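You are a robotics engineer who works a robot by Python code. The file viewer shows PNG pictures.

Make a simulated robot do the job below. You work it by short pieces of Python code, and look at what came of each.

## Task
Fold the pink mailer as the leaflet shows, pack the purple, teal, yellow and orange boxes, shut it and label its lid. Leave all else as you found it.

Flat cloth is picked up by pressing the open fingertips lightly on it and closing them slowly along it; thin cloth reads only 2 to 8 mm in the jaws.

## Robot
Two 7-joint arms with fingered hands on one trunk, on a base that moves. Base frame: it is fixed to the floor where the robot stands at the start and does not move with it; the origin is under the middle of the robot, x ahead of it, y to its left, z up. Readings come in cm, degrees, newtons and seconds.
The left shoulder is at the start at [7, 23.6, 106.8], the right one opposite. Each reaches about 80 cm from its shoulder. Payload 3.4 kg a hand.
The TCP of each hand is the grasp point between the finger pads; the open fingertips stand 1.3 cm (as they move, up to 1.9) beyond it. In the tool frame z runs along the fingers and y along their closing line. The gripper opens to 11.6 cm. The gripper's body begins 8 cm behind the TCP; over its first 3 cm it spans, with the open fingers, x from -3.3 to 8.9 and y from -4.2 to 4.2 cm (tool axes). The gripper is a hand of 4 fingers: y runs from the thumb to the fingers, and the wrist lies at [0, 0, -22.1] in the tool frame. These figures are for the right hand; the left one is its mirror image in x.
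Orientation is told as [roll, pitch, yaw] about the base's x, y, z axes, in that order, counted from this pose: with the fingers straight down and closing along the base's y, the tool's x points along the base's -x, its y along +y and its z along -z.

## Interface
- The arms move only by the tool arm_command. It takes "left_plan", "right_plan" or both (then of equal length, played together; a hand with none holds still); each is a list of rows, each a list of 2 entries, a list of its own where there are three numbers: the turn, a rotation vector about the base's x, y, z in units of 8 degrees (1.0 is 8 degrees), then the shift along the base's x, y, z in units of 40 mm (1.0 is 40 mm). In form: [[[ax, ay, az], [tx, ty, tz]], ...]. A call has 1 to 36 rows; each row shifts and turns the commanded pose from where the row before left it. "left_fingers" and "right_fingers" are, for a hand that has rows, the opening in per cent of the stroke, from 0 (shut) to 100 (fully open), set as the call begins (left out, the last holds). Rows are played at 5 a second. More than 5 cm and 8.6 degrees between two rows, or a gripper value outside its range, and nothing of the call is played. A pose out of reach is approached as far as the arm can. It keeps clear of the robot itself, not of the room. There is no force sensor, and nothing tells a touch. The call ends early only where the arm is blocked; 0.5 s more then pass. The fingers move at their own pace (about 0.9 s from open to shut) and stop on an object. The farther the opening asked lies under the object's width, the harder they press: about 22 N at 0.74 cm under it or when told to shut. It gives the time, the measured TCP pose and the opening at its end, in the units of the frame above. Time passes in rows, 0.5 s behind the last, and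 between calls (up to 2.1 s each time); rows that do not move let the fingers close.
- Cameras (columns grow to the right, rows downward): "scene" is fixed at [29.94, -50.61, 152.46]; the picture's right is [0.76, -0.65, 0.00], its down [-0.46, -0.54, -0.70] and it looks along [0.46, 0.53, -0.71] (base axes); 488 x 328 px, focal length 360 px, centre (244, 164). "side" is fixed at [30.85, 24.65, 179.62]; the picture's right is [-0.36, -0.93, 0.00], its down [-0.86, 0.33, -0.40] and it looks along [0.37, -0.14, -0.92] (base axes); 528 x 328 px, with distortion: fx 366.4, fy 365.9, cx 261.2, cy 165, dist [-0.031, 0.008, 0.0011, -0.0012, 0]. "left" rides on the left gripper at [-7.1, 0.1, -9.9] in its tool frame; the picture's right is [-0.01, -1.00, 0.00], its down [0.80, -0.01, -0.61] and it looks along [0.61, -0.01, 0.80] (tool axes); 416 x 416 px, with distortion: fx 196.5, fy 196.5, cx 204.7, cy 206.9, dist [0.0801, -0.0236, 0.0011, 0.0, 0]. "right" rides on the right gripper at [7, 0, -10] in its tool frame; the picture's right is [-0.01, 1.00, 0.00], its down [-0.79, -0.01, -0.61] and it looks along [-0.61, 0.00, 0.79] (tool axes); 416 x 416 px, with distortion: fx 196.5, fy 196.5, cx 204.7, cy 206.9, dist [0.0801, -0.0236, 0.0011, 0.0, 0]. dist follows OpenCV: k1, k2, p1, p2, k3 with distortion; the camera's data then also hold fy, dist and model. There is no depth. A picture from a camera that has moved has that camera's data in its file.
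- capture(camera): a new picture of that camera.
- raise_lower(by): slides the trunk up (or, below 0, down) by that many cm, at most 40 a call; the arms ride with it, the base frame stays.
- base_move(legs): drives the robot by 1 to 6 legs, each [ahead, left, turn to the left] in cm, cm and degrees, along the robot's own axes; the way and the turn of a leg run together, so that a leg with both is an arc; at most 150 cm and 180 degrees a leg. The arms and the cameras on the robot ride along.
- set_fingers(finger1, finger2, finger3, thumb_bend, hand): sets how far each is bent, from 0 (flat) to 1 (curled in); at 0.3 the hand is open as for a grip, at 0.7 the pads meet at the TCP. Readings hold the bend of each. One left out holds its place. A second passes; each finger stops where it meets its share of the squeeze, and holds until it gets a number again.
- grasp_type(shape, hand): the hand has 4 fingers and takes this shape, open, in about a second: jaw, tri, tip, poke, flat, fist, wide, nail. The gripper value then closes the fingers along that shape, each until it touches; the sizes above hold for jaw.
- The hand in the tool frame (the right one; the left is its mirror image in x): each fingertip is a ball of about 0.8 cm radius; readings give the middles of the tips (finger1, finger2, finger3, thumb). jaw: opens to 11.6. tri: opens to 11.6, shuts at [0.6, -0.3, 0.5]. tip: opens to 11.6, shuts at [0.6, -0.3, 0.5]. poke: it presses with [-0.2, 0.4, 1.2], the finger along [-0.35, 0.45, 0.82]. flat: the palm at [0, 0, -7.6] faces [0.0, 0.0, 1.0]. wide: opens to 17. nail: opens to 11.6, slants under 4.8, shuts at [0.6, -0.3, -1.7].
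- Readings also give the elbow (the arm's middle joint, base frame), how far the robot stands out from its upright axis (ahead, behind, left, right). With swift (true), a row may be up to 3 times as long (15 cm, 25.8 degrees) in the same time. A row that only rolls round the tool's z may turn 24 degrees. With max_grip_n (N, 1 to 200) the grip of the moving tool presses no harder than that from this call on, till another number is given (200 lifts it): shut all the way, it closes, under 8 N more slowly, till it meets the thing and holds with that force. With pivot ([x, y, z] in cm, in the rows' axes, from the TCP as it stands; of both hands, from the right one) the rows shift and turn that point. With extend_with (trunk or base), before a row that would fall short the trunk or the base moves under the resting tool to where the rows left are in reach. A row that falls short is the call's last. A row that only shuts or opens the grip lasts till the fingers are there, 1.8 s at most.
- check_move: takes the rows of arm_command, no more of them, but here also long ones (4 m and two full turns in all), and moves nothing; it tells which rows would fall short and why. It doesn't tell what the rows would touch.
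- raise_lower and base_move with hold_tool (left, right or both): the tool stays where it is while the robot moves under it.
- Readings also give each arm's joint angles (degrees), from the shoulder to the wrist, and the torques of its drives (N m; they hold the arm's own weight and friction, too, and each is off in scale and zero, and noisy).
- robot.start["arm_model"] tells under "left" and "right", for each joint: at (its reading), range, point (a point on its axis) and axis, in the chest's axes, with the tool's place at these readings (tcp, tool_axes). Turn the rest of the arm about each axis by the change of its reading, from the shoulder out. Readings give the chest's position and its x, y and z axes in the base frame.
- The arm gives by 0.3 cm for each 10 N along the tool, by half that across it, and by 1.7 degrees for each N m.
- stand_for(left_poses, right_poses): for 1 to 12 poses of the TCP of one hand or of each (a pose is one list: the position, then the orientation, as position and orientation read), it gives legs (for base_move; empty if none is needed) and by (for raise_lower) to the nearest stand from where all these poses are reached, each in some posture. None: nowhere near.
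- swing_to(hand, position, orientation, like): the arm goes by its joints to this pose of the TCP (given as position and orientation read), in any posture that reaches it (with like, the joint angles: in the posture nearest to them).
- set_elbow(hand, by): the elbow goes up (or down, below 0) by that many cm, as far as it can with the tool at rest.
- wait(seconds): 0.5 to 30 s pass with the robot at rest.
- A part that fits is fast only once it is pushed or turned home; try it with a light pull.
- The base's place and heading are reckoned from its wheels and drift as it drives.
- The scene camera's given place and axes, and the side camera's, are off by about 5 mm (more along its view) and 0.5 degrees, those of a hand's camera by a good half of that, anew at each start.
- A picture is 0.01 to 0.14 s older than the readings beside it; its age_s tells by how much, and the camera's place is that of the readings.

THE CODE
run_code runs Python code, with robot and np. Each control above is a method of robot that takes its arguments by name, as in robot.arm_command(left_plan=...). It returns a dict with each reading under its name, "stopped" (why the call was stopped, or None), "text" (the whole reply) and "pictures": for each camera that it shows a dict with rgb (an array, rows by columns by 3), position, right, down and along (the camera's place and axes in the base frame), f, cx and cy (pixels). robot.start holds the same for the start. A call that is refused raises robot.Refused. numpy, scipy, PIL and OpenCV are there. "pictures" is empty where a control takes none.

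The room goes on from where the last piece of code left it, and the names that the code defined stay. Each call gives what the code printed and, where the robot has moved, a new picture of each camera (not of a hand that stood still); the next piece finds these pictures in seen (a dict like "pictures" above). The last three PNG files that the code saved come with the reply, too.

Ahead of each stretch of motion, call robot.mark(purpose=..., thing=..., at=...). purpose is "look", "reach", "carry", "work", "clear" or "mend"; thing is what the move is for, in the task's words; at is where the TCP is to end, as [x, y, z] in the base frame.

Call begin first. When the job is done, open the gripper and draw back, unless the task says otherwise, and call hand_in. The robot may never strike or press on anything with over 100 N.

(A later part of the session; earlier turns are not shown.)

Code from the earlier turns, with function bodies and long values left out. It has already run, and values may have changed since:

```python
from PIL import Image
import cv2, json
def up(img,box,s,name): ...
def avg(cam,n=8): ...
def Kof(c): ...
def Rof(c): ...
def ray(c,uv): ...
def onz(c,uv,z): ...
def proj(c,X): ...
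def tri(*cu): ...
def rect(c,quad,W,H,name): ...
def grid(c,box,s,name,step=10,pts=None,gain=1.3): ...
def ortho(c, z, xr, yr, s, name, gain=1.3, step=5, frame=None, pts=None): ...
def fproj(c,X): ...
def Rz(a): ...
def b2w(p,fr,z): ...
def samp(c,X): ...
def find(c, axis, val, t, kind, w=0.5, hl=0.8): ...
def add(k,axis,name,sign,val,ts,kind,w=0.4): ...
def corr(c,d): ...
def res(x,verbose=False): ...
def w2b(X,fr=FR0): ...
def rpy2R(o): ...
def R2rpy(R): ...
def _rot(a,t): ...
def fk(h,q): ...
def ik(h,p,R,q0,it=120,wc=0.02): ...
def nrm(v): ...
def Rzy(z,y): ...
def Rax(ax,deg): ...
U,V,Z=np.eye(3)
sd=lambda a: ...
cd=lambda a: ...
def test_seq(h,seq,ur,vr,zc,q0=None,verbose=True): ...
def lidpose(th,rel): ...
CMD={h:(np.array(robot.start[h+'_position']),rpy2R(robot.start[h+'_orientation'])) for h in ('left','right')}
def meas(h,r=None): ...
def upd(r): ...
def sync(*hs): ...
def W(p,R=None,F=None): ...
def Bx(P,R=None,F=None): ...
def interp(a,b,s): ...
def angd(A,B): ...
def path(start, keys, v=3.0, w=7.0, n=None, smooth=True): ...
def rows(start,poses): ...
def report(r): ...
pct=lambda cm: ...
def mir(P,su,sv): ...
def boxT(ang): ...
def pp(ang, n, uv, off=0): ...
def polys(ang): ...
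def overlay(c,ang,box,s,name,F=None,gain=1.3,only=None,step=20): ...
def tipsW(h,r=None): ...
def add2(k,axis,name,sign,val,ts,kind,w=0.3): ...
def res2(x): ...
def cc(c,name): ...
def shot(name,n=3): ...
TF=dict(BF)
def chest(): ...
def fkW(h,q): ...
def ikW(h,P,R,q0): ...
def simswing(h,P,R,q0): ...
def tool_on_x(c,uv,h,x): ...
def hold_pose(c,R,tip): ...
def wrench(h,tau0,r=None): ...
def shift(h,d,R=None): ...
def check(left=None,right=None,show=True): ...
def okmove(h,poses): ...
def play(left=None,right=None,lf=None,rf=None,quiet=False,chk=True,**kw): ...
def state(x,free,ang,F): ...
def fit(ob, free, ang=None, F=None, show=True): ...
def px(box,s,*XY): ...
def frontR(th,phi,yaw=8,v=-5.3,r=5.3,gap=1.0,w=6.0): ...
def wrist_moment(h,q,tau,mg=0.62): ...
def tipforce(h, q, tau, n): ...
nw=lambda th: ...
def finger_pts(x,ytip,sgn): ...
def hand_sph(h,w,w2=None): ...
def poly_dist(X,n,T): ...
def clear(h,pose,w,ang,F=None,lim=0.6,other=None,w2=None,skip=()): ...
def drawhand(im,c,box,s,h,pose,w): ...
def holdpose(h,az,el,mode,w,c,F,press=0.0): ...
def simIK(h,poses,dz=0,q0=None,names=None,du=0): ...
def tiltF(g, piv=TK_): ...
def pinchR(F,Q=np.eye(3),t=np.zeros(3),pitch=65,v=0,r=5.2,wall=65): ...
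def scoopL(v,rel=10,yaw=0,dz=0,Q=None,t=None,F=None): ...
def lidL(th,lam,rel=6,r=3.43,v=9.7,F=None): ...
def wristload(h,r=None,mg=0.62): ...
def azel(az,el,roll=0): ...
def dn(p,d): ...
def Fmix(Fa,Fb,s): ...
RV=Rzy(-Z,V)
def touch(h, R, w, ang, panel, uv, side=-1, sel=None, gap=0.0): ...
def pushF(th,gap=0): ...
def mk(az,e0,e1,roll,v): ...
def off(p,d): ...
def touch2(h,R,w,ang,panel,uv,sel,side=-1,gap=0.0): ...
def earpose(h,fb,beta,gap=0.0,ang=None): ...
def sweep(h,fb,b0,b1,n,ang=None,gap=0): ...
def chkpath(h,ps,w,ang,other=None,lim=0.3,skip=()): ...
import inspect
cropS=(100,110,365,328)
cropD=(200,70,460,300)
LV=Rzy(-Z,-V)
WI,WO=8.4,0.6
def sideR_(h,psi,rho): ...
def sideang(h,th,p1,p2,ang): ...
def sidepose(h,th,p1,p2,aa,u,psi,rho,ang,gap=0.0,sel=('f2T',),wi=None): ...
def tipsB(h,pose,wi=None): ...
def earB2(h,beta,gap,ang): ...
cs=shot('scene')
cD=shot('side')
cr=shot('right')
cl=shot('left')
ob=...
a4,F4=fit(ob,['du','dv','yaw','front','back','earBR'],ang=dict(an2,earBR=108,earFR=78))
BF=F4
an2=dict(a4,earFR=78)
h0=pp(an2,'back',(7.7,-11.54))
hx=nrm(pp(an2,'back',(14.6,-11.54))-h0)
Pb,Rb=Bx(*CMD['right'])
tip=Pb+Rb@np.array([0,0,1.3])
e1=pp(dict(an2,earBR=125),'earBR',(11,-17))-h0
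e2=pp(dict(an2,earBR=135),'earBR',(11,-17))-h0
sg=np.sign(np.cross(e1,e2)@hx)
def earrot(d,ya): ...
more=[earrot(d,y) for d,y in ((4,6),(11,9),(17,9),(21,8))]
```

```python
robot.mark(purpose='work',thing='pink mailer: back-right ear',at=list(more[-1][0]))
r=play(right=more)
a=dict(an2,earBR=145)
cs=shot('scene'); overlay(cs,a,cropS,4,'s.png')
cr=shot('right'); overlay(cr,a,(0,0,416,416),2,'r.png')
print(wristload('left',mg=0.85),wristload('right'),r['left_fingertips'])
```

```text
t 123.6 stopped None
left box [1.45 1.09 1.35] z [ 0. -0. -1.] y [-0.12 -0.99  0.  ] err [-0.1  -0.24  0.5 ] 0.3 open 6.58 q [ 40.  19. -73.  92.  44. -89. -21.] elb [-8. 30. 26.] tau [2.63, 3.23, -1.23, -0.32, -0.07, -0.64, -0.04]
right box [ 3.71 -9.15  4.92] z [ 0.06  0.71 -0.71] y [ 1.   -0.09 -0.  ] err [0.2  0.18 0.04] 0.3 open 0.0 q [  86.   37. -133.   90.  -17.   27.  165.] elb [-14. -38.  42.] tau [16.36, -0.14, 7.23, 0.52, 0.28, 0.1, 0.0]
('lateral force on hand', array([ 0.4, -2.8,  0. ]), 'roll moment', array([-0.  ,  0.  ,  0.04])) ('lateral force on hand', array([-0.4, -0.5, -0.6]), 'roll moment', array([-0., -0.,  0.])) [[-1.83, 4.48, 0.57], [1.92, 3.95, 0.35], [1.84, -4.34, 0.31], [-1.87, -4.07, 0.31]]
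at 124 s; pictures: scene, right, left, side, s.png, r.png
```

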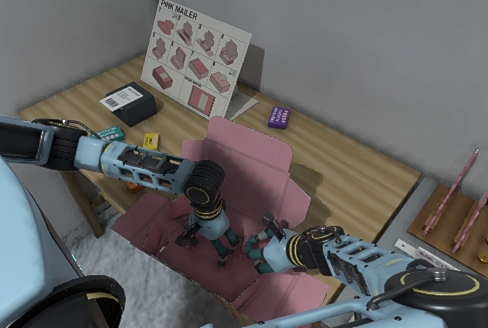

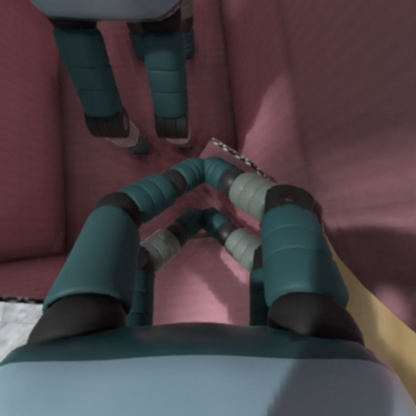

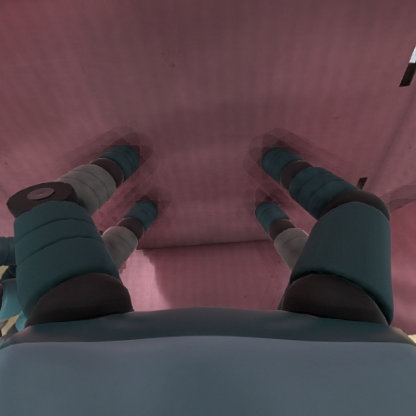

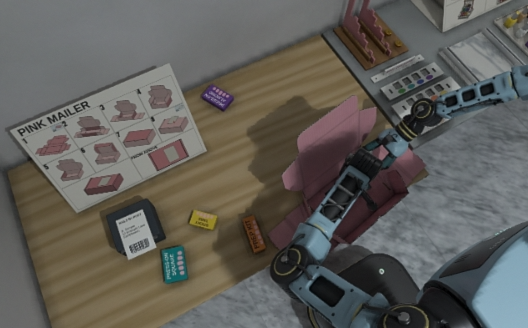

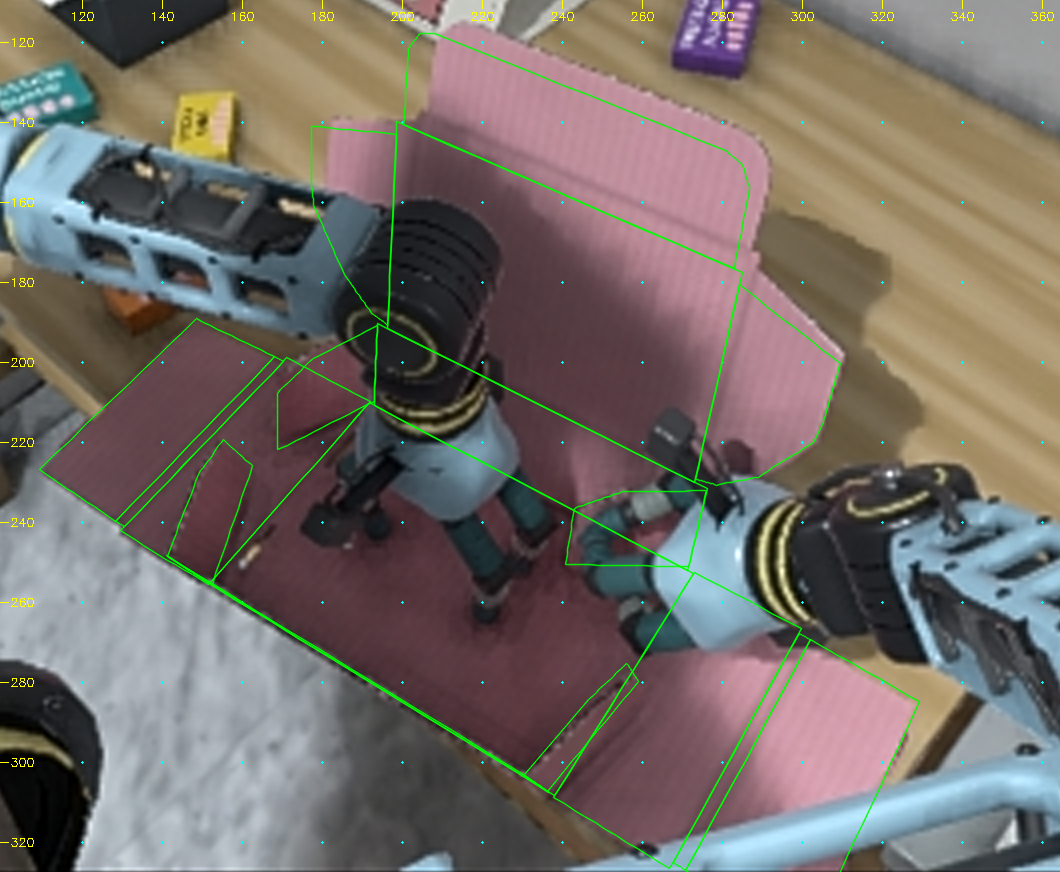

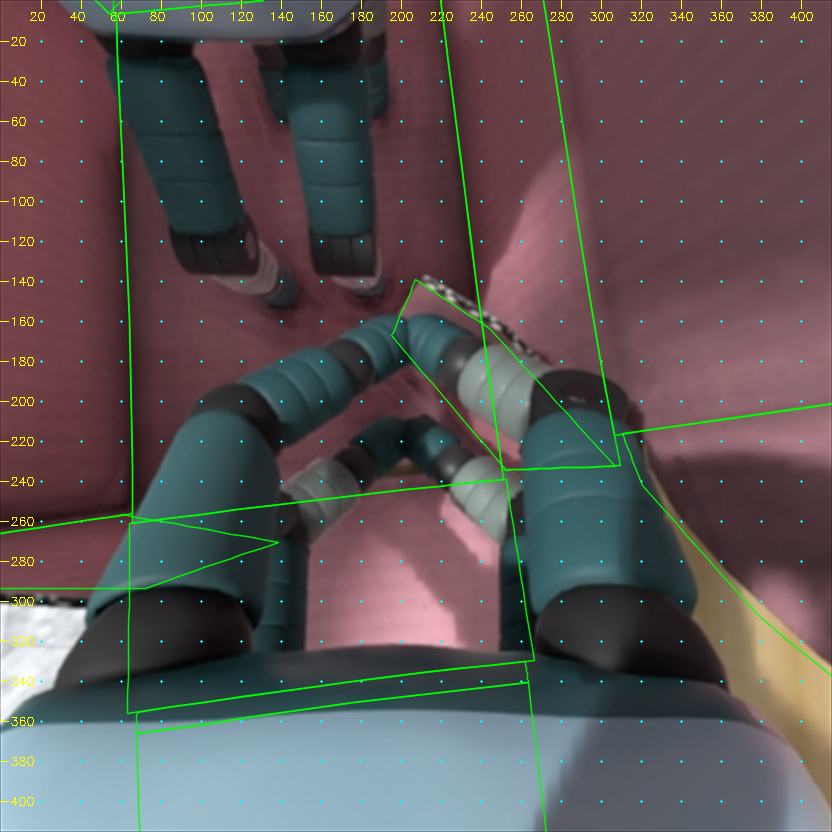

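```python
BF=dict(o=W((0,-0.25,0)),a=BF['a']-0.3); an2=dict(an2,back=73,front=73,earBR=76,earFR=78)
relB=[earB2('right',b,0.1,an2)[0] for b in (125,105,85,62)]
relB=[(p[0]+Rz(BF['a'])@np.array([0.3,0,0]),p[1]) for p in relB]
FT=dict(o=W((-6.7,-0.5,0),F=TF),a=TF['a'])     # where the box is to go
Rout=W((2,-23,8),Bx(*relB[-1])[1])
pr1=relB+path(relB[-1],[Rout])
Lup=off(CMD['left'],(0,0,1.9)); Lup=(CMD['left'][0]+np.array([0,0,1.9]),CMD['left'][1])
pl1=[CMD['left']]*4+path(CMD['left'],[Lup],n=len(pr1)-4)
chkpath('right',pr1,0,dict(an2,earBR=60),other=(CMD['left'],7.5),lim=0.5,skip=('earBR',))
L1=W((2,4.0,2.4),LV); L2=W((2,4.0,0.7),LV); L3=W((2,4.0,0.7),LV,F=FT)
pl2=path(Lup,[L1],n=4)+path(L1,[L2],n=2)+[L2]+path(L2,[L3],n=6)
print(clear('left',L2,11.6,an2,lim=1.5))
BF0=BF; BF=FT
p0,inf,a=sidepose('right',0,0,0,8.6,-6.2,40,0,an2,gap=1.2); Rst=(p0[0]+Rz(FT['a'])@np.array([-2.6,-0.5,0]),p0[1])
k1=(W((-8,-27,8)),interp(Rout,Rst,0.5)[1]); k2=(W((-13,-23,0)),interp(Rout,Rst,0.88)[1])
pr2=path(Rout,[k1,k2,Rst]); print(len(pr2),len(pl2),Bx(Rst[0]))
chkpath('right',pr2,0,an2,lim=1.5); print(clear('right',Rst,WI,an2,lim=3,w2=0))
BF=BF0; chkpath('right',pr2[:8],0,an2,lim=1.5)
print(okmove('right',pr1+pr2),okmove('left',pl1+pl2))
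q=simIK('right',[relB[-1],Rout,k1,k2,Rst],0)
```

```text
{'base': ('f1T', -0.7), 'earBL': ('f3d', 1.3), 'sideL': ('f3n', 0.4), 'table': ('f1T', -0.5)}
15 13 [-10.4  -19.89  -7.34]
{'sideR': ('f2n', 2.2), 'spineR': ('f2n', 1.9), 'innerR': ('f2n', 1.7)}
ok ok
right 0 err 0.0 0.0 q [  75.   40. -120.   68.  -19.   51.  154.] elb [-15. -39.  39.] wr [  6. -31.  19.]
right 1 err 0.0 0.0 q [  77.   57. -117.   79.  -28.   57.  156.] elb [-20. -45.  41.] wr [  3. -38.  22.]
right 2 err 0.0 0.0 q [ 15.  96. -82. 116.  27.  31.  50.] elb [-36. -51.  46.] wr [-25. -44.  19.]
right 3 err 0.0 0.0 q [-10.  65. -76.  89.  47.  63.  -8.] elb [-38. -47.  32.] wr [-36. -38.   3.]
right 4 err 0.0 0.0 q [ -8.  36. -65.  51.  32.  74.  -2.] elb [-39. -38.  23.] wr [-34. -35.  -7.]
at 124 s; pictures: scene, side
```

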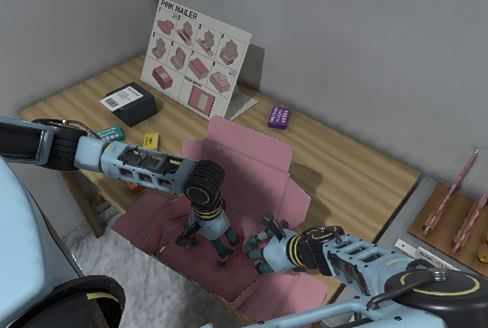

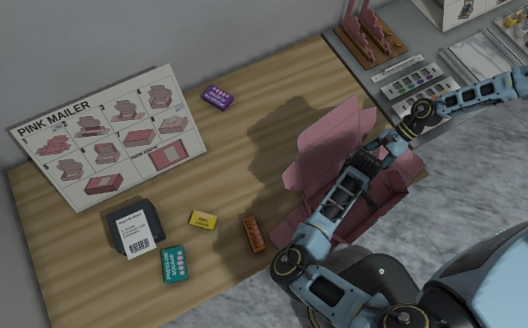

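```python
L2=W((2,4.0,0.8),LV); L3=W((2,4.0,0.8),LV,F=FT)
pl2=path(Lup,[L1],n=4)+path(L1,[L2],n=2)+[L2]+path(L2,[L3],n=7)
robot.mark(purpose='clear',thing='pink mailer: back-right ear',at=list(Rout[0]))
r=play(left=pl1,right=pr1,quiet=True)
robot.mark(purpose='mend',thing='pink mailer: turn it square again, right hand to the side wall',at=list(L3[0]))
r=play(left=pl2,right=pr2,lf=100)
BF=FT
cs=shot('scene'); cD=shot('side')
overlay(cs,an2,cropS,4,'s.png'); overlay(cD,an2,cropD,4,'d.png')
cr=shot('right'); overlay(cr,an2,(0,0,416,416),2,'r.png'); print(r['left_fingertips'])
```

```text
t 130.7 stopped None
left box [1.4  1.97 1.27] z [ 0.01  0.   -1.  ] y [-0.15 -0.99 -0.  ] err [-0.23  0.    0.47] 1.0 open 11.52 q [ 40.  20. -73.  93.  44. -89. -23.] elb [-8. 31. 26.] tau [4.69, -1.51, -0.01, 2.07, 0.54, 1.09, -0.16]
right box [-14.38 -19.41  -7.41] z [ 0.87  0.5  -0.  ] y [ 0.01 -0.01  1.  ] err [ 0.24  0.08 -0.07] 0.5 open 0.0 q [  16.   36. -120.   53.   74.   88.  -13.] elb [-31. -34.  23.] tau [3.38, 6.36, 0.46, 0.9, -0.12, 0.64, 0.01]
[[-1.81, 6.69, 0.41], [1.86, 6.6, 0.38], [1.96, -6.71, 0.53], [-1.77, -6.64, 0.52]]
at 131 s; pictures: scene, right, left, side, s.png, d.png, r.png
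```

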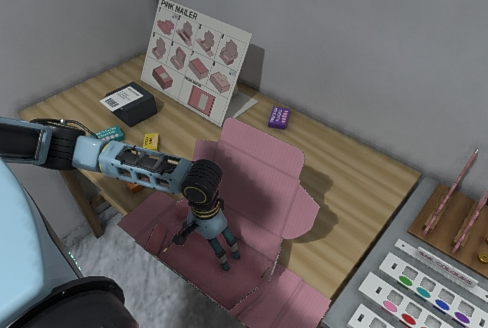

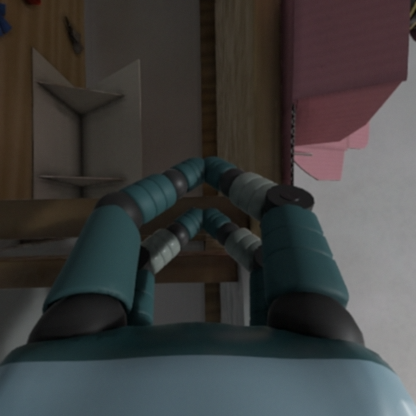

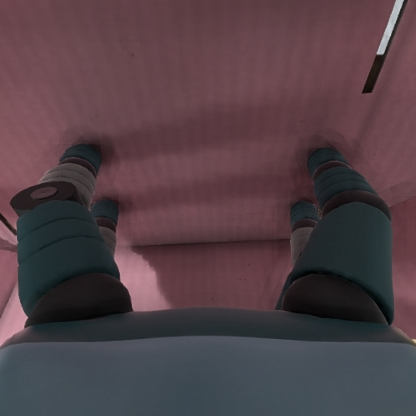

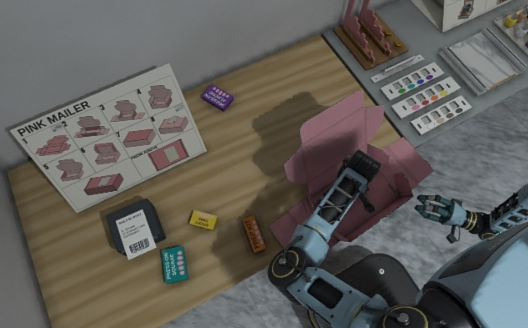

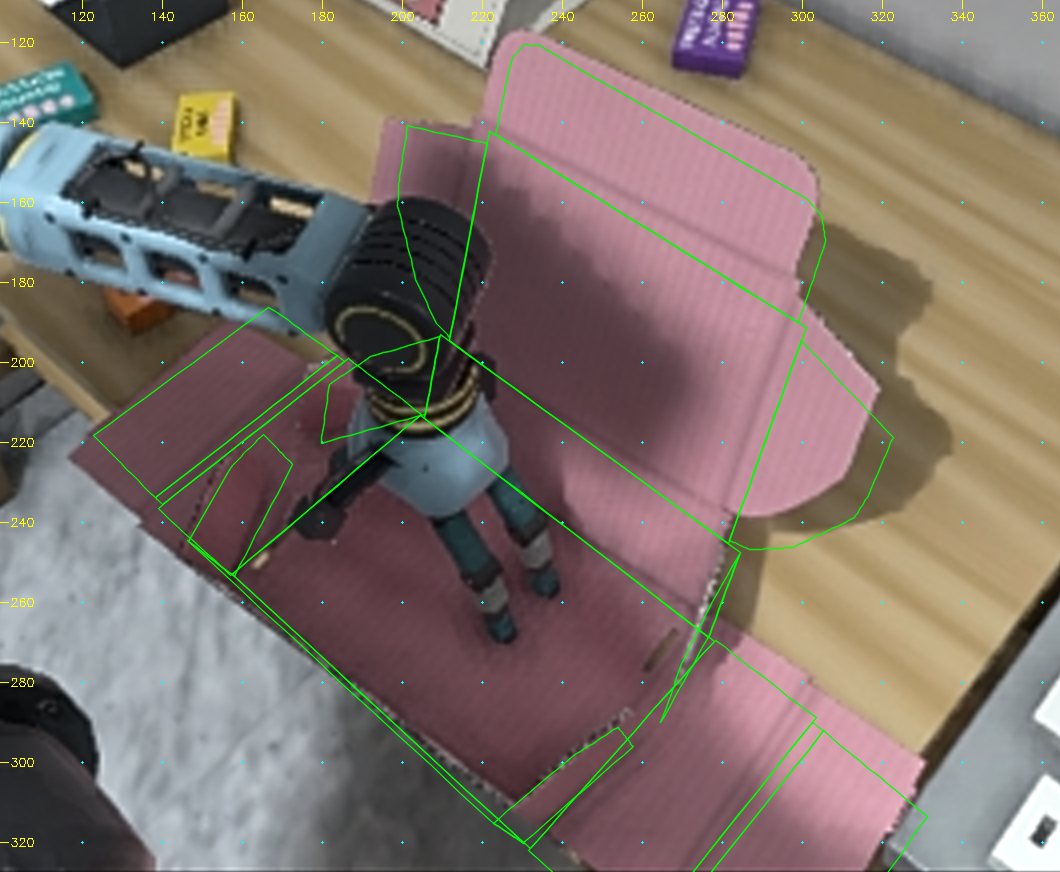

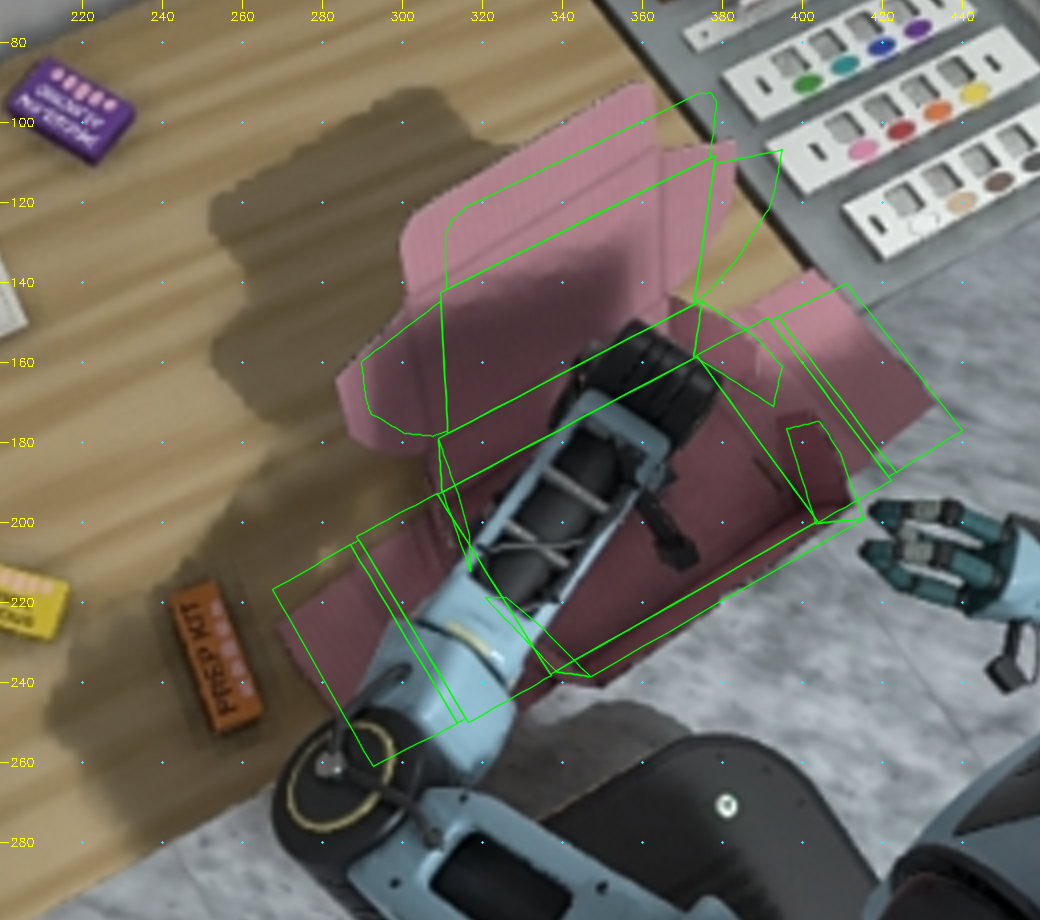

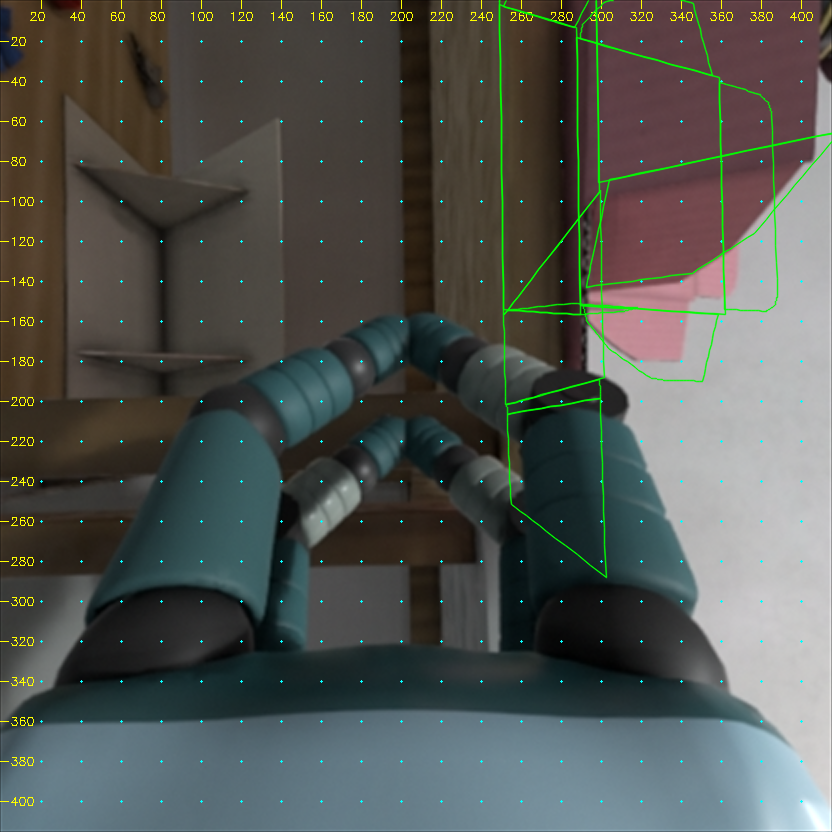

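```python
grid(cs,(100,110,365,328),5,'s.png',step=10,gain=1.5); grid(cD,(250,85,450,270),6,'d.png',step=10,gain=1.8)
cl=shot('left'); grid(cr,(180,0,416,300),4,'r.png',step=20,gain=2.2)
```

```text
at 131 s; pictures: s.png, d.png, r.png
```

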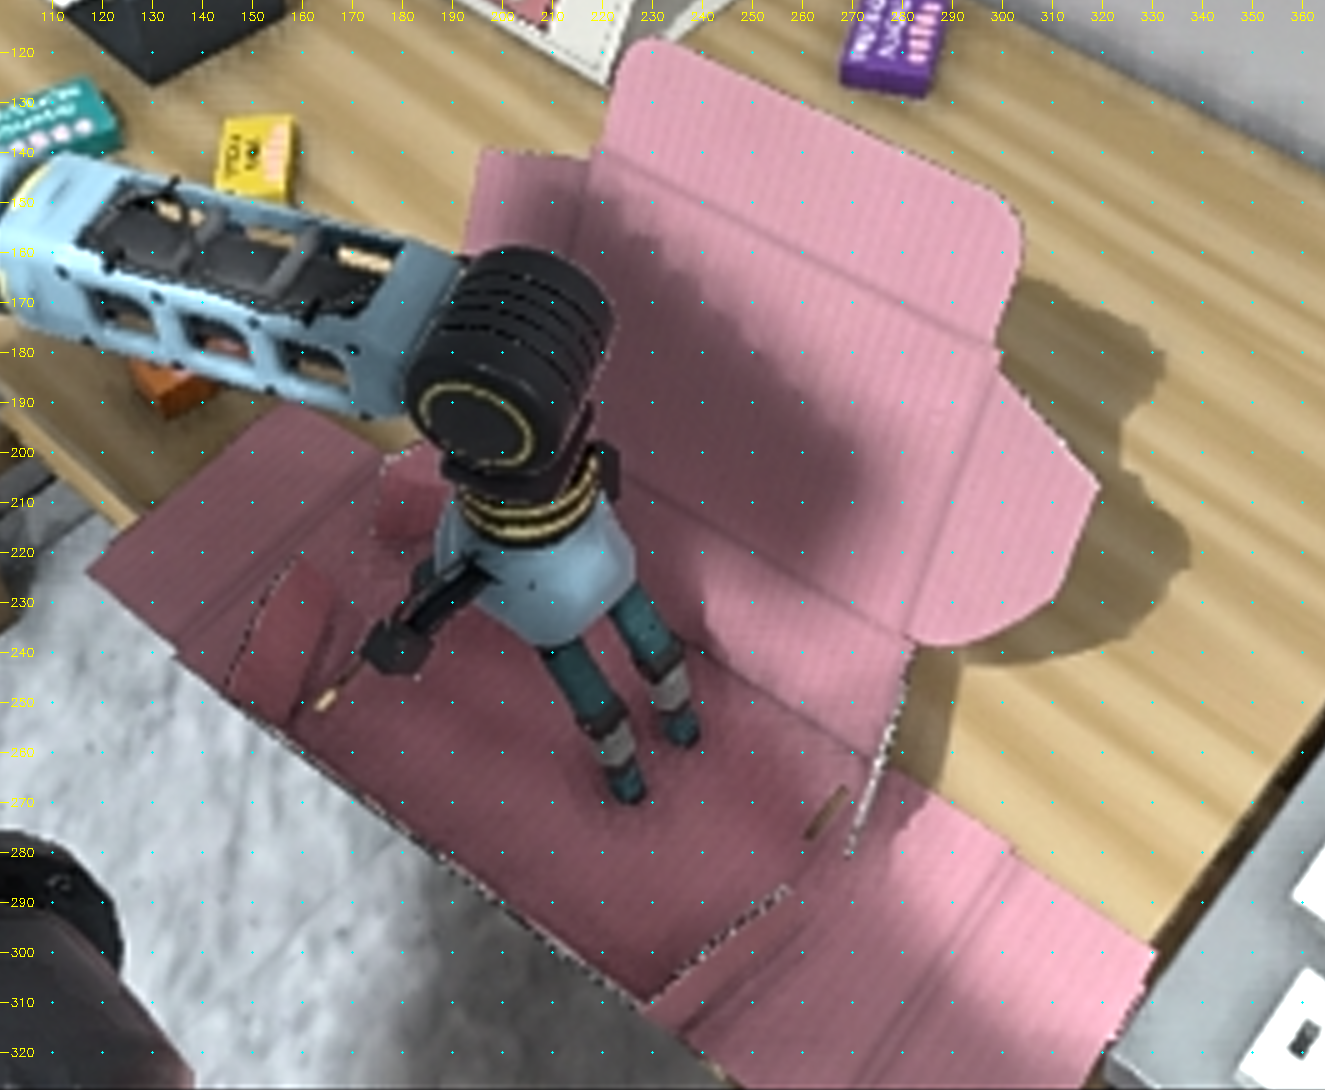

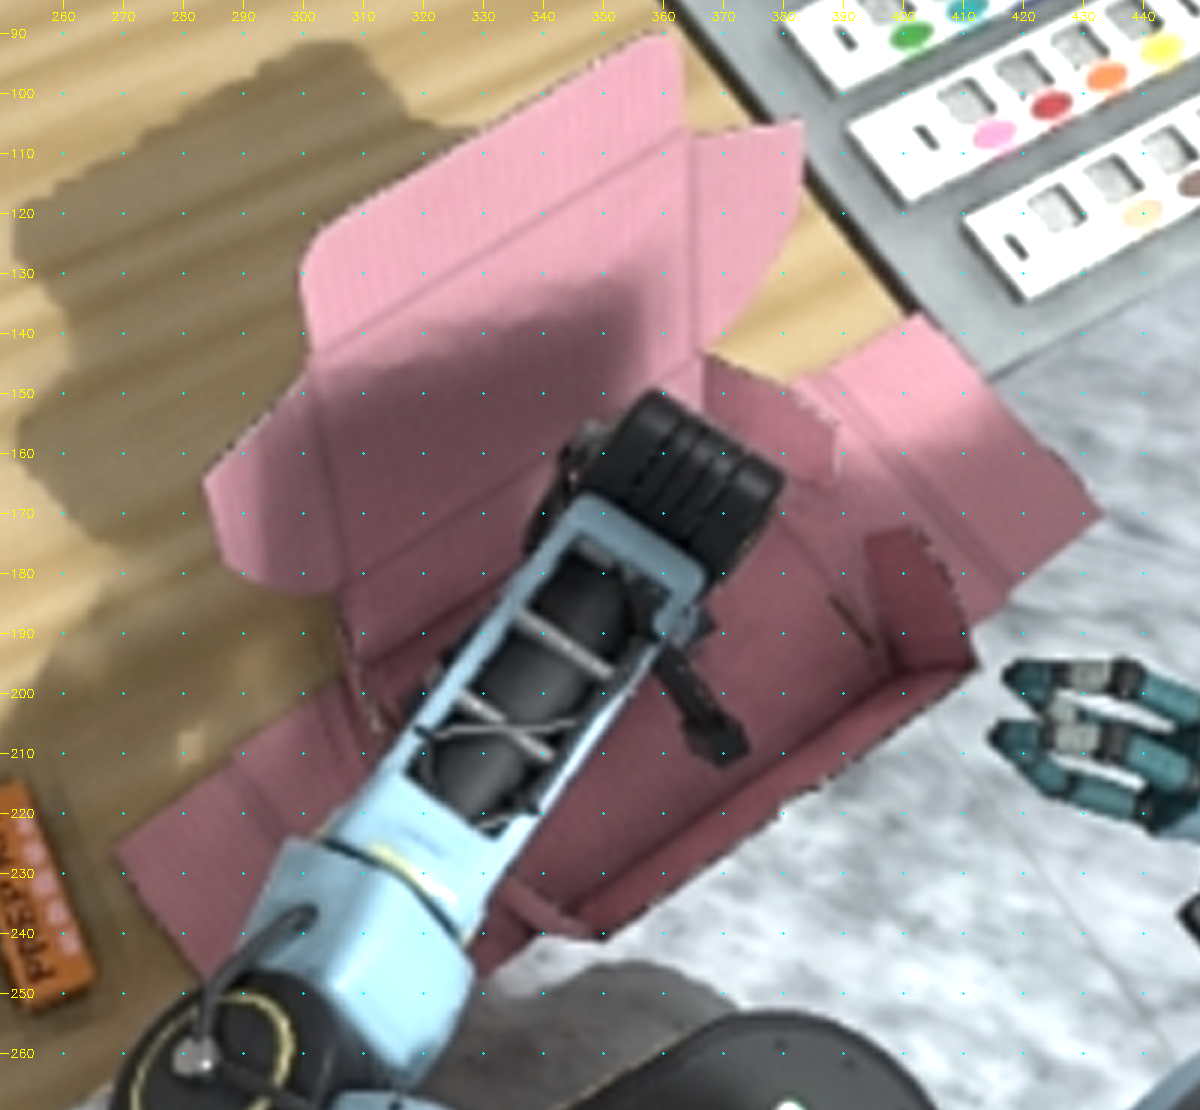

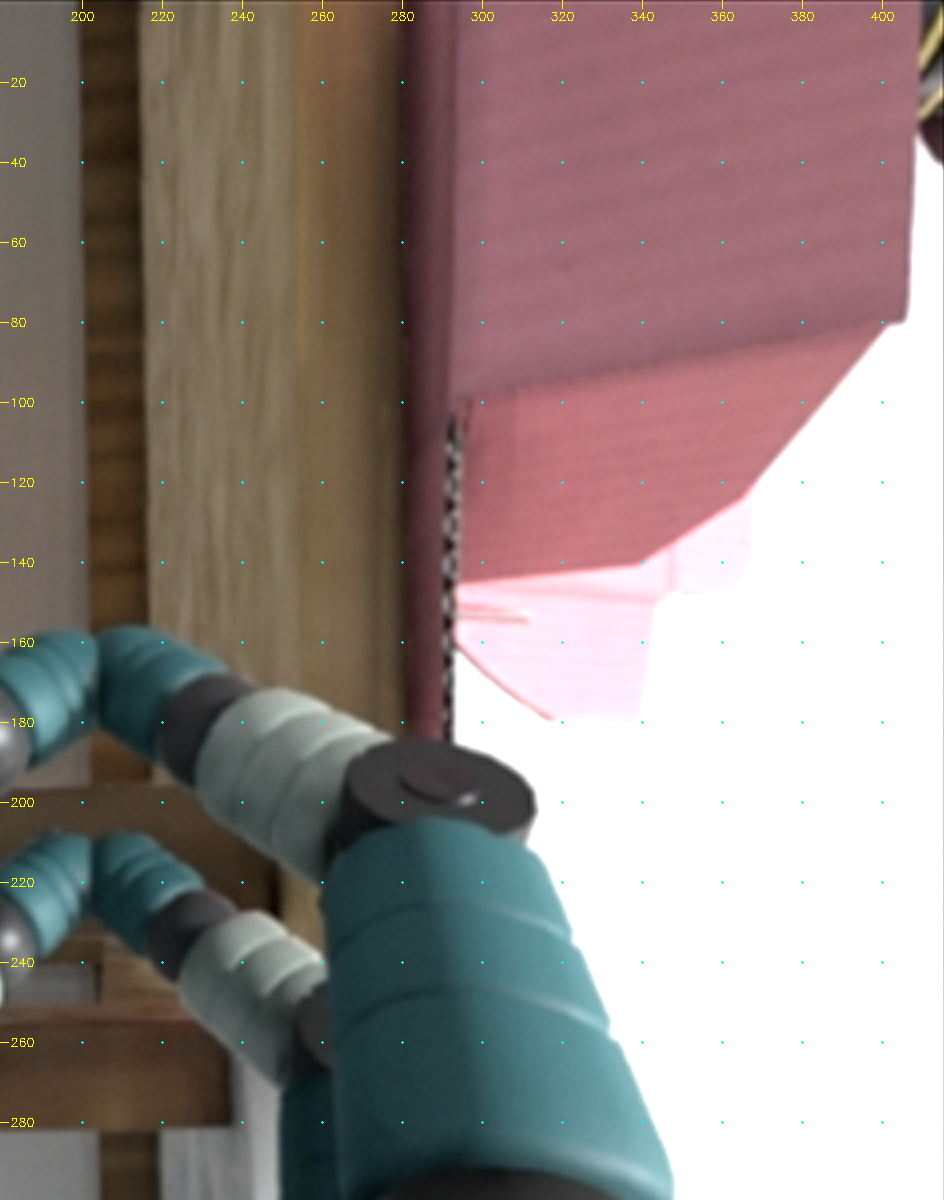

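```python
ob=[(cs,'innerL',(-7.2,26.3),(116.5,224)),(cs,'innerR',(7.2,-26.3),(330.7,300)),(cs,'sideR',(7.8,-18.87),(302.5,279)),(cs,'sideL',(-7.8,18.87),(134.3,240.8)),(cs,'front',(-14.62,-11.54),(227.3,311.3)),(cs,'front',(-14.62,11.54),(144.3,249)),
    (cs,'dustR',(26.9,-16.8),(319.5,207)),(cs,'dustL',(26.9,16.8),(195.8,139.2)),
    (cD,'innerR',(-7.2,-26.3),(433.3,170.3)),(cD,'innerR',(7.2,-26.3),(402.3,136.3)),(cD,'innerL',(7.2,26.3),(268.7,226.3)),(cD,'front',(-14.62,-11.54),(412.8,195.3)),(cD,'front',(-14.62,11.54),(349.7,241.3)),
    (cD,'dustR',(26.9,-16.8),(383.3,104.3)),(cD,'dustL',(26.9,16.8),(283.3,165)),
    (cr,'front',(-14.62,-11.54),(406,80)),(cr,'base',(-7.7,-11.7),(293,99)),(cr,'earFR',(-12.8,-18.86),(339,141)),(cD,'earFR',(-12.8,-18.86),(402.5,172.3)),(cD,'earBR',(12.8,-18.86),(389,156)),(cs,'earBR',(12.8,-18.86),(273.5,266))]
a4,F4=fit(ob[:-1],['du','dv','yaw','front','back','earFR','earBR'],ang=an2)
BF=F4; an2=a4; print(Bx(BF['o'],F=TF),BF['a']-TF['a'],'holder',Bx(*CMD['left'])[0])
for v in(-12,-15,-18,-20.5,-23,-26): 
    e=-7.8 if v>-18.9 else -7.4; print(v,'overhang',round(-11.35-Bx(W((e,v,0)),F=TF)[0],2))
im=overlay(cr,an2,(180,0,416,300),4,None,gain=2.2,only=['base','front','sideR','spineR','innerR','earFR'])
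for z in(-0.05,-2.1):
    uv=fproj(cr,np.array([W((-11.35,v,z),F=TF) for v in np.linspace(-25,-5,15)])); xy=((uv-[180,0]+.5)*4).astype(int)
    cv2.polylines(im,[xy.reshape(-1,1,2)],False,(0,255,255),1)
Image.fromarray(im).save('r.png'); overlay(cs,an2,cropS,4,'s.png'); overlay(cl,an2,(0,0,416,330),3,'l.png')
```

```text
{'du': (0.08, 0.08), 'dv': (0.72, 0.07), 'yaw': (5.14, 0.19), 'front': (72.27, 0.76), 'back': (69.55, 0.71), 'earFR': (72.86, 1.07), 'earBR': (72.33, 3.92)} res [-1.   0.   0.7  0.6 -0.   0.1 -0.5  0.1 -0.4  0.  -1.1 -0.8  1.3 -0.8 -1.1  0.1  1.2  0.5  0.7  0.2 -1.  -0.5  0.8  0.5  0.2  0.3 -0.4 -0.7  0.6  0.1 -0.5
 -1.7 -0.9  1.9 -0.5  0.  -0.1 -0.7  0.9  0.6]
[-6.62  0.22  0.  ] 5.138167275400959 holder [2.2 3.1 0.8]
-12 overhang 1.96
-15 overhang 1.69
-18 overhang 1.42
-20.5 overhang 0.8
-23 overhang 0.58
-26 overhang 0.31
at 131 s; pictures: r.png, s.png, l.png
```

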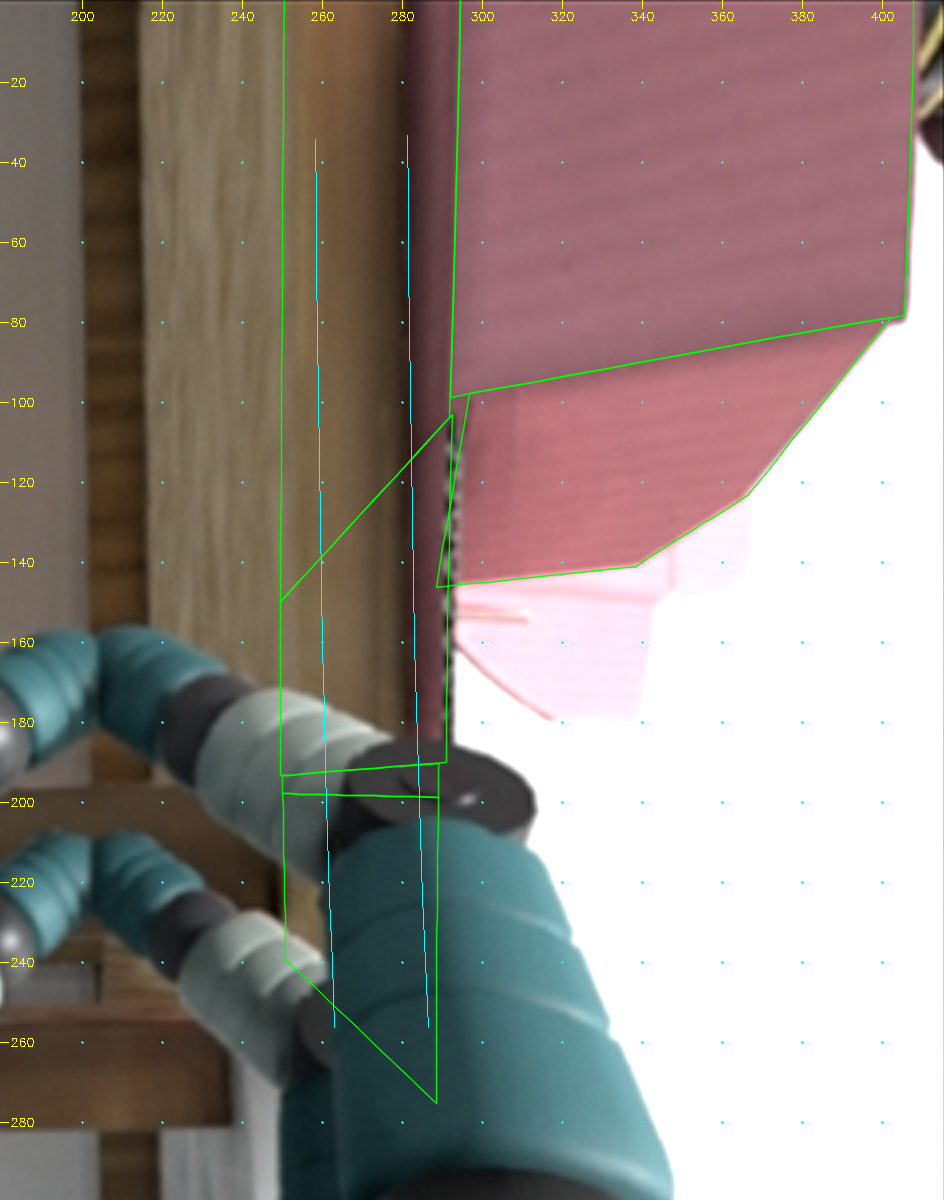

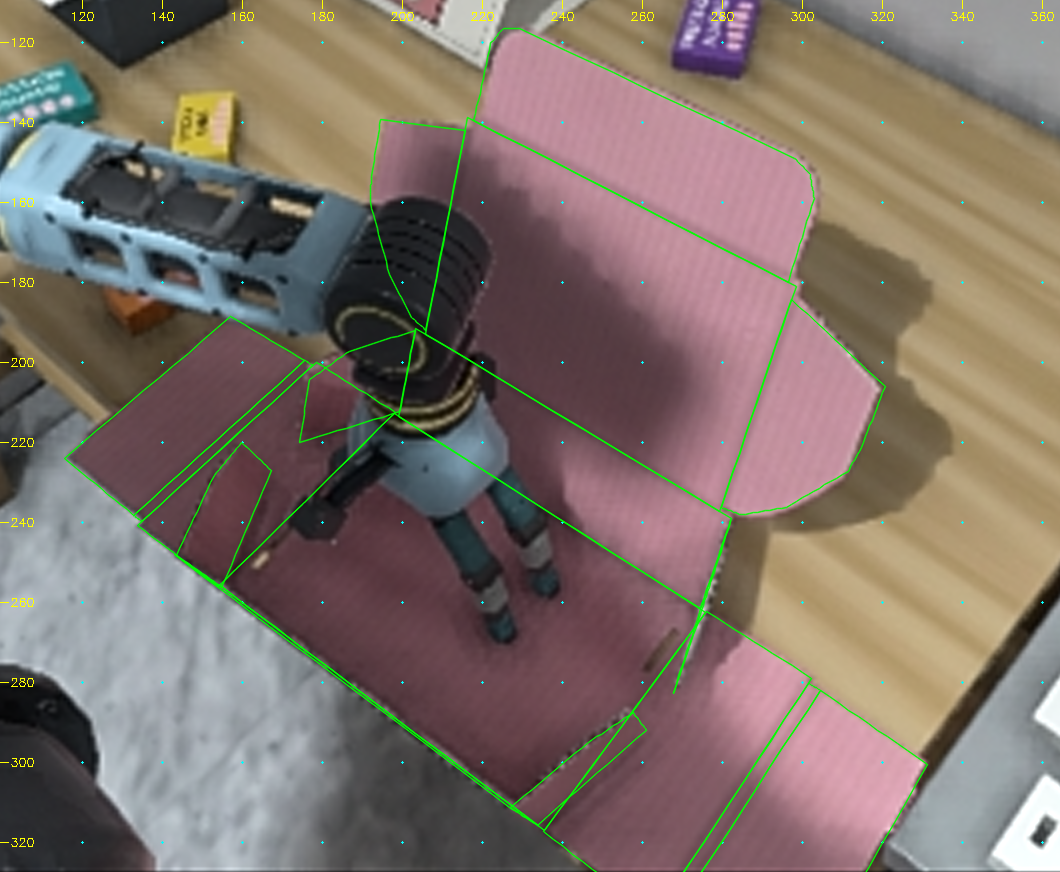

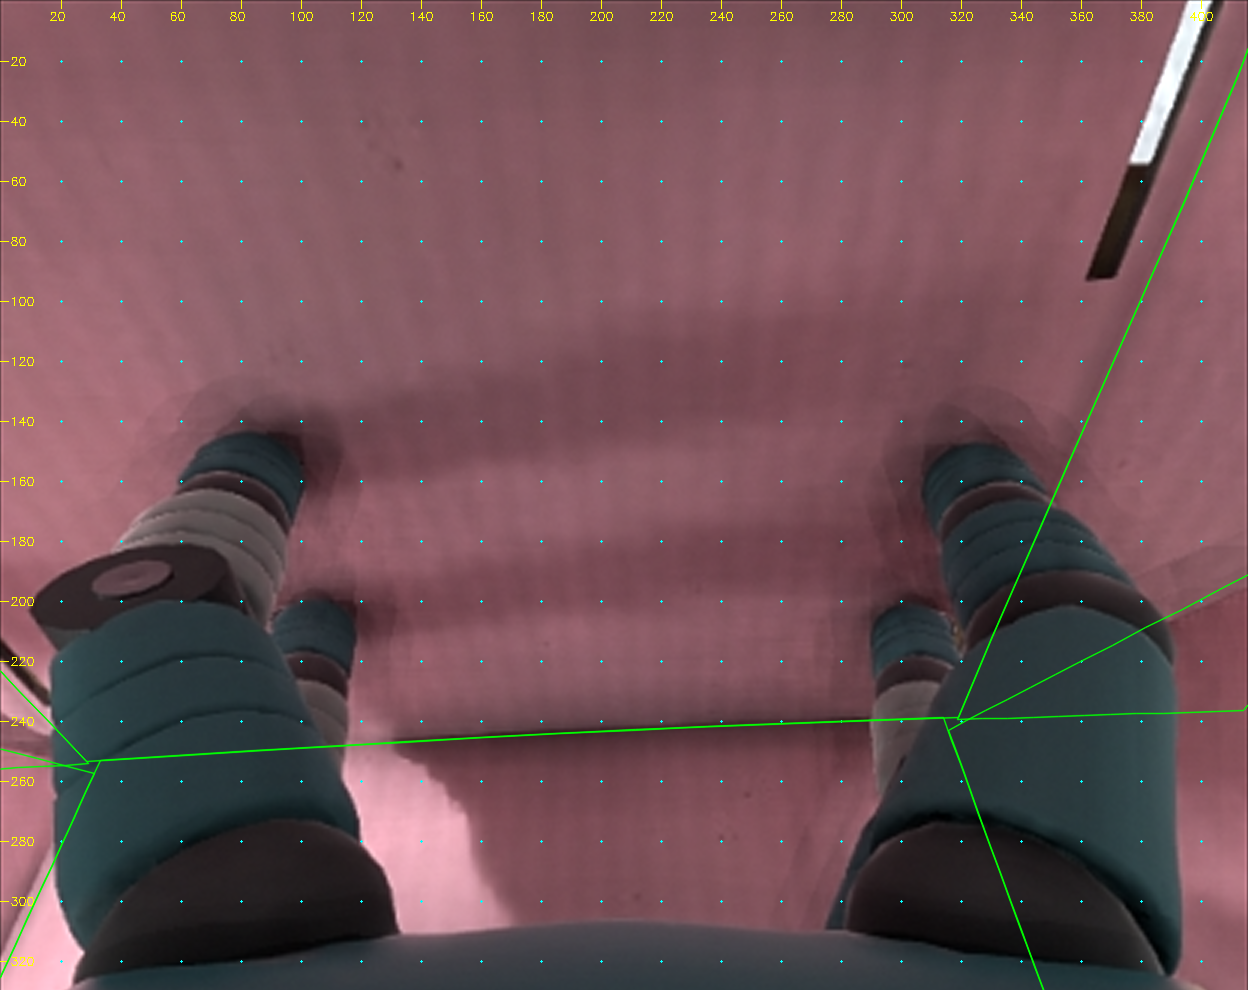

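```python
def sideR_(h,psi,rho,p=0):
    s=1 if h=='left' else -1
    return Rax(np.array([s,0,0.]),rho)@Rzy([cd(p)*cd(psi),-s*cd(p)*sd(psi),-sd(p)],Z)
def sidepose(h,th,p1,p2,aa,u,psi,rho,pit,ang,gap=0.0,sel=('f2T',),wi=None):
    s=1 if h=='left' else -1; c='L' if s>0 else 'R'; a=sideang(h,th,p1,p2,ang); R=sideR_(h,psi,rho,pit)
    S,N=hand_sph(h,wi or WI,WO); X=S[:,:3]@R.T; T=boxT(a); pn=('inner' if aa>7.68 else 'side')+c; Rp,t=T[pn]; n=-Rp[:,2]
    P=Rp@np.array([u,s*(11.92+aa),0])+t-X[np.isin(N,sel)].mean(0)+n*3.5
    m=np.char.startswith(N,'f1')|np.char.startswith(N,'f2')
    for k in range(120):
        d=np.min([poly_dist(X[m]+P,q+c,T) for q in('side','spine','inner')],0)-S[m,3]
        if d.min()<=gap+0.02: break
        P=P-n*0.04
    return W(P,R),str(N[m][d.argmin()]),a
WO=0.0
A=[(0,0,0,5.9,-7.35,35,0,12),(10,0,0,5.9,-7.3,36,2,14),(20,0,0,6.2,-6.7,40,7,16),(32,0,0,7.2,-6.4,48,14,18),(44,0,0,8.8,-6.0,58,22,17),(55,0,0,10.4,-5.5,72,32,12),(65,0,0,11.7,-4.4,86,42,5),(74,0,0,12.6,-2,90,51,0),(83,0,0,13.1,0.5,90,57,0),(90,0,0,13.3,1.7,90,60,0)]
PA=[]
for x in A:
    p,inf,a=sidepose('right',*x,an2); PA.append(p)
    print(x[:3],Bx(p[0]),inf,tipsB('right',p),clear('right',p,WI,a,lim=1.0,other=(CMD['left'],11.6),w2=WO))
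print(Bx(CMD['right'][0]),angd(CMD['right'][1],PA[0][1]),clear('right',CMD['right'],WI,an2,lim=3,w2=0))
q=simIK('right',PA[::2]+[PA[-1],W((0,-11.55,3),RV)],0)
```

```text
(0, 0, 0) [ -9.69 -17.14  -5.97] f2d {'f1': [-9.5, -14.7, -1.2], 'f2': [-7.3, -17.8, -1.2], 'f3': [-8.3, -18.5, -6.9], 'th': [-10.5, -15.4, -6.9]} {'sideR': ('f2d', -0.0), 'spineR': ('f2d', 0.3), 'innerR': ('f2d', 0.7), 'table': ('f2n', 0.2)}
(10, 0, 0) [ -9.79 -17.56  -4.88] f2d {'f1': [-9.5, -14.9, -0.2], 'f2': [-7.3, -17.9, -0.1], 'f3': [-8.4, -19.0, -5.7], 'th': [-10.7, -15.9, -5.8]} {'sideR': ('f2d', 0.0), 'spineR': ('f2d', 0.3), 'innerR': ('f2d', 0.7), 'table': ('f2T', 0.1)}
(20, 0, 0) [ -9.35 -18.46  -3.65] f2d {'f1': [-9.1, -15.3, 0.7], 'f2': [-6.7, -18.1, 1.0], 'f3': [-7.9, -19.8, -4.4], 'th': [-10.4, -17.0, -4.8]} {'sideR': ('f2d', -0.0), 'spineR': ('f2d', -0.0), 'innerR': ('f2d', 0.0), 'table': ('f2T', 0.4)}
(32, 0, 0) [ -9.16 -20.05  -1.7 ] f2d {'f1': [-9.2, -16.2, 2.1], 'f2': [-6.4, -18.7, 2.7], 'f3': [-7.6, -21.3, -2.3], 'th': [-10.4, -18.9, -2.9]} {'sideR': ('f2T', 0.4), 'spineR': ('f2d', 0.2), 'innerR': ('f2d', -0.0), 'table': ('f3T', 0.1)}
(44, 0, 0) [ -8.64 -21.43   1.18] f2d {'f1': [-9.2, -17.2, 4.5], 'f2': [-6.0, -19.1, 5.2], 'f3': [-6.9, -22.5, 0.6], 'th': [-10.1, -20.6, -0.1]} {'sideR': ('f1T', 0.6), 'spineR': ('f2n', 0.6), 'innerR': ('f2d', 0.0), 'table': ('f3n', -0.1)}
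(55, 0, 0) [ -7.78 -21.93   4.38] f2n {'f1': [-9.1, -17.7, 7.4], 'f2': [-5.5, -18.7, 8.0], 'f3': [-5.9, -22.6, 3.8], 'th': [-9.5, -21.6, 3.2]} {'innerR': ('f2n', -0.0)}
(65, 0, 0) [ -6.36 -21.69   7.04] f2n {'f1': [-8.2, -17.6, 10.0], 'f2': [-4.4, -17.8, 10.2], 'f3': [-4.4, -22.0, 6.2], 'th': [-8.2, -21.8, 6.0]} {'innerR': ('f2n', -0.0)}
(74, 0, 0) [ -3.9  -20.61   9.06] f1n {'f1': [-5.8, -16.4, 11.8], 'f2': [-2.0, -16.4, 11.8], 'f3': [-2.0, -20.9, 8.2], 'th': [-5.8, -20.9, 8.2]} {'innerR': ('f2n', -0.0)}
(83, 0, 0) [ -1.4  -19.07  10.56] f1n {'f1': [-3.3, -14.6, 12.9], 'f2': [0.5, -14.6, 12.9], 'f3': [0.5, -19.5, 9.7], 'th': [-3.3, -19.5, 9.7]} {'innerR': ('f1n', -0.0)}
(90, 0, 0) [ -0.2  -17.64  11.23] f1n {'f1': [-2.1, -13.1, 13.3], 'f2': [1.7, -13.1, 13.3], 'f3': [1.7, -18.1, 10.4], 'th': [-2.1, -18.1, 10.4]} {'innerR': ('f1n', 0.0)}
[-12.29 -19.58  -7.34] 12.000792488933381 {}
right 0 err 0.0 0.0 q [ -4.  51. -75.  79.  50.  52. -16.] elb [-37. -43.  26.] wr [-31. -32.  -1.]
right 1 err 0.0 0.0 q [ -6.  62. -70.  94.  53.  38. -24.] elb [-37. -46.  30.] wr [-29. -33.   4.]
right 2 err 0.0 0.0 q [  6.  80. -72. 112.  31.  16.  -7.] elb [-35. -50.  39.] wr [-23. -37.  14.]
right 3 err 0.0 0.0 q [ 33.  82. -74. 113. -61.  41.  87.] elb [-32. -50.  41.] wr [-11. -37.  23.]
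right 4 err 0.0 0.0 q [ 44.  72. -69. 114. -81.  57. 114.] elb [-28. -49.  38.] wr [ -5. -31.  29.]
right 5 err 0.0 0.0 q [ 48.  68. -71. 114. -86.  60. 121.] elb [-27. -48.  38.] wr [ -4. -28.  30.]
right 6 err 0.0 0.0 q [  43.   37.  -74.  106. -129.   86.  150.] elb [-20. -38.  29.] wr [ -6. -11.  25.]
at 131 s; pictures: none, as the robot has not moved
```

```python
A=[(0,0,0,5.8,-7.6,35,0,12),(10,0,0,5.8,-7.55,36,2,14),(20,0,0,6.1,-7.0,40,7,16),(32,0,0,7.1,-6.7,48,14,19),(44,0,0,8.7,-6.4,58,22,19),(55,0,0,10.4,-5.7,72,32,12),(65,0,0,11.7,-4.4,86,42,5),(74,0,0,12.6,-2,90,51,0),(83,0,0,13.1,0.5,90,57,0),(90,0,0,13.3,1.7,90,60,0)]
PA=[sidepose('right',*x,an2)[0] for x in A]
pre=(PA[0][0]-np.array([0,0,0.8]),PA[0][1])
robot.mark(purpose='reach',thing='pink mailer: right side wall',at=list(PA[0][0]))
r=robot.set_fingers(finger1=0.41,finger2=0.41,finger3=0.69,thumb_bend=0.69,hand='right'); upd(r); print(r['right_fingertips'],r['right_bend'])
robot.mark(purpose='work',thing='pink mailer: right side wall',at=list(PA[2][0]))
pr=path(CMD['right'],[pre],v=2)+[PA[0],PA[1],PA[2]]
r=play(right=pr); print(r['right_fingertips'])
a=sideang('right',20,0,0,an2)
cs=shot('scene'); cD=shot('side')
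overlay(cs,a,cropS,4,'s.png'); overlay(cD,a,cropD,4,'d.png')
cr=shot('right'); overlay(cr,a,(0,0,416,416),2,'r.png'); print(wristload('right'))
```

```text
[[1.86, 4.05, 0.74], [-1.93, 4.15, 0.67], [-1.97, -0.9, 0.51], [1.89, -1.03, 0.45]] [0.47, 0.47, 0.69, 0.69]
t 133.8 stopped None
left box [2.01 3.05 1.29] z [ 0.01 -0.   -1.  ] y [-0.07 -1.    0.  ] err [-0.19 -0.05  0.49] 1.0 open 11.47 q [ 40.  20. -73.  93.  44. -89. -23.] elb [-10.  31.  26.] tau [3.99, -1.4, -0.12, 2.15, 0.5, 0.76, -0.11]
right box [ -9.53 -18.38  -3.68] z [ 0.74  0.57 -0.35] y [0.22 0.29 0.93] err [ 0.11 -0.01  0.01] 0.6 open 4.47 q [  33.   60. -121.   94.   78.   54.  -35.] elb [-26. -44.  31.] tau [6.97, 6.84, 2.99, 2.19, -0.35, 1.01, 0.05]
[[1.94, 5.04, 0.52], [-1.9, 5.05, 0.44], [-1.97, -0.9, 0.51], [1.89, -1.03, 0.45]]
('lateral force on hand', array([-0.9, -0.2, -2.2]), 'roll moment', array([-0.04, -0.03,  0.02]))
at 135 s; pictures: scene, right, side, s.png, d.png, r.png
```

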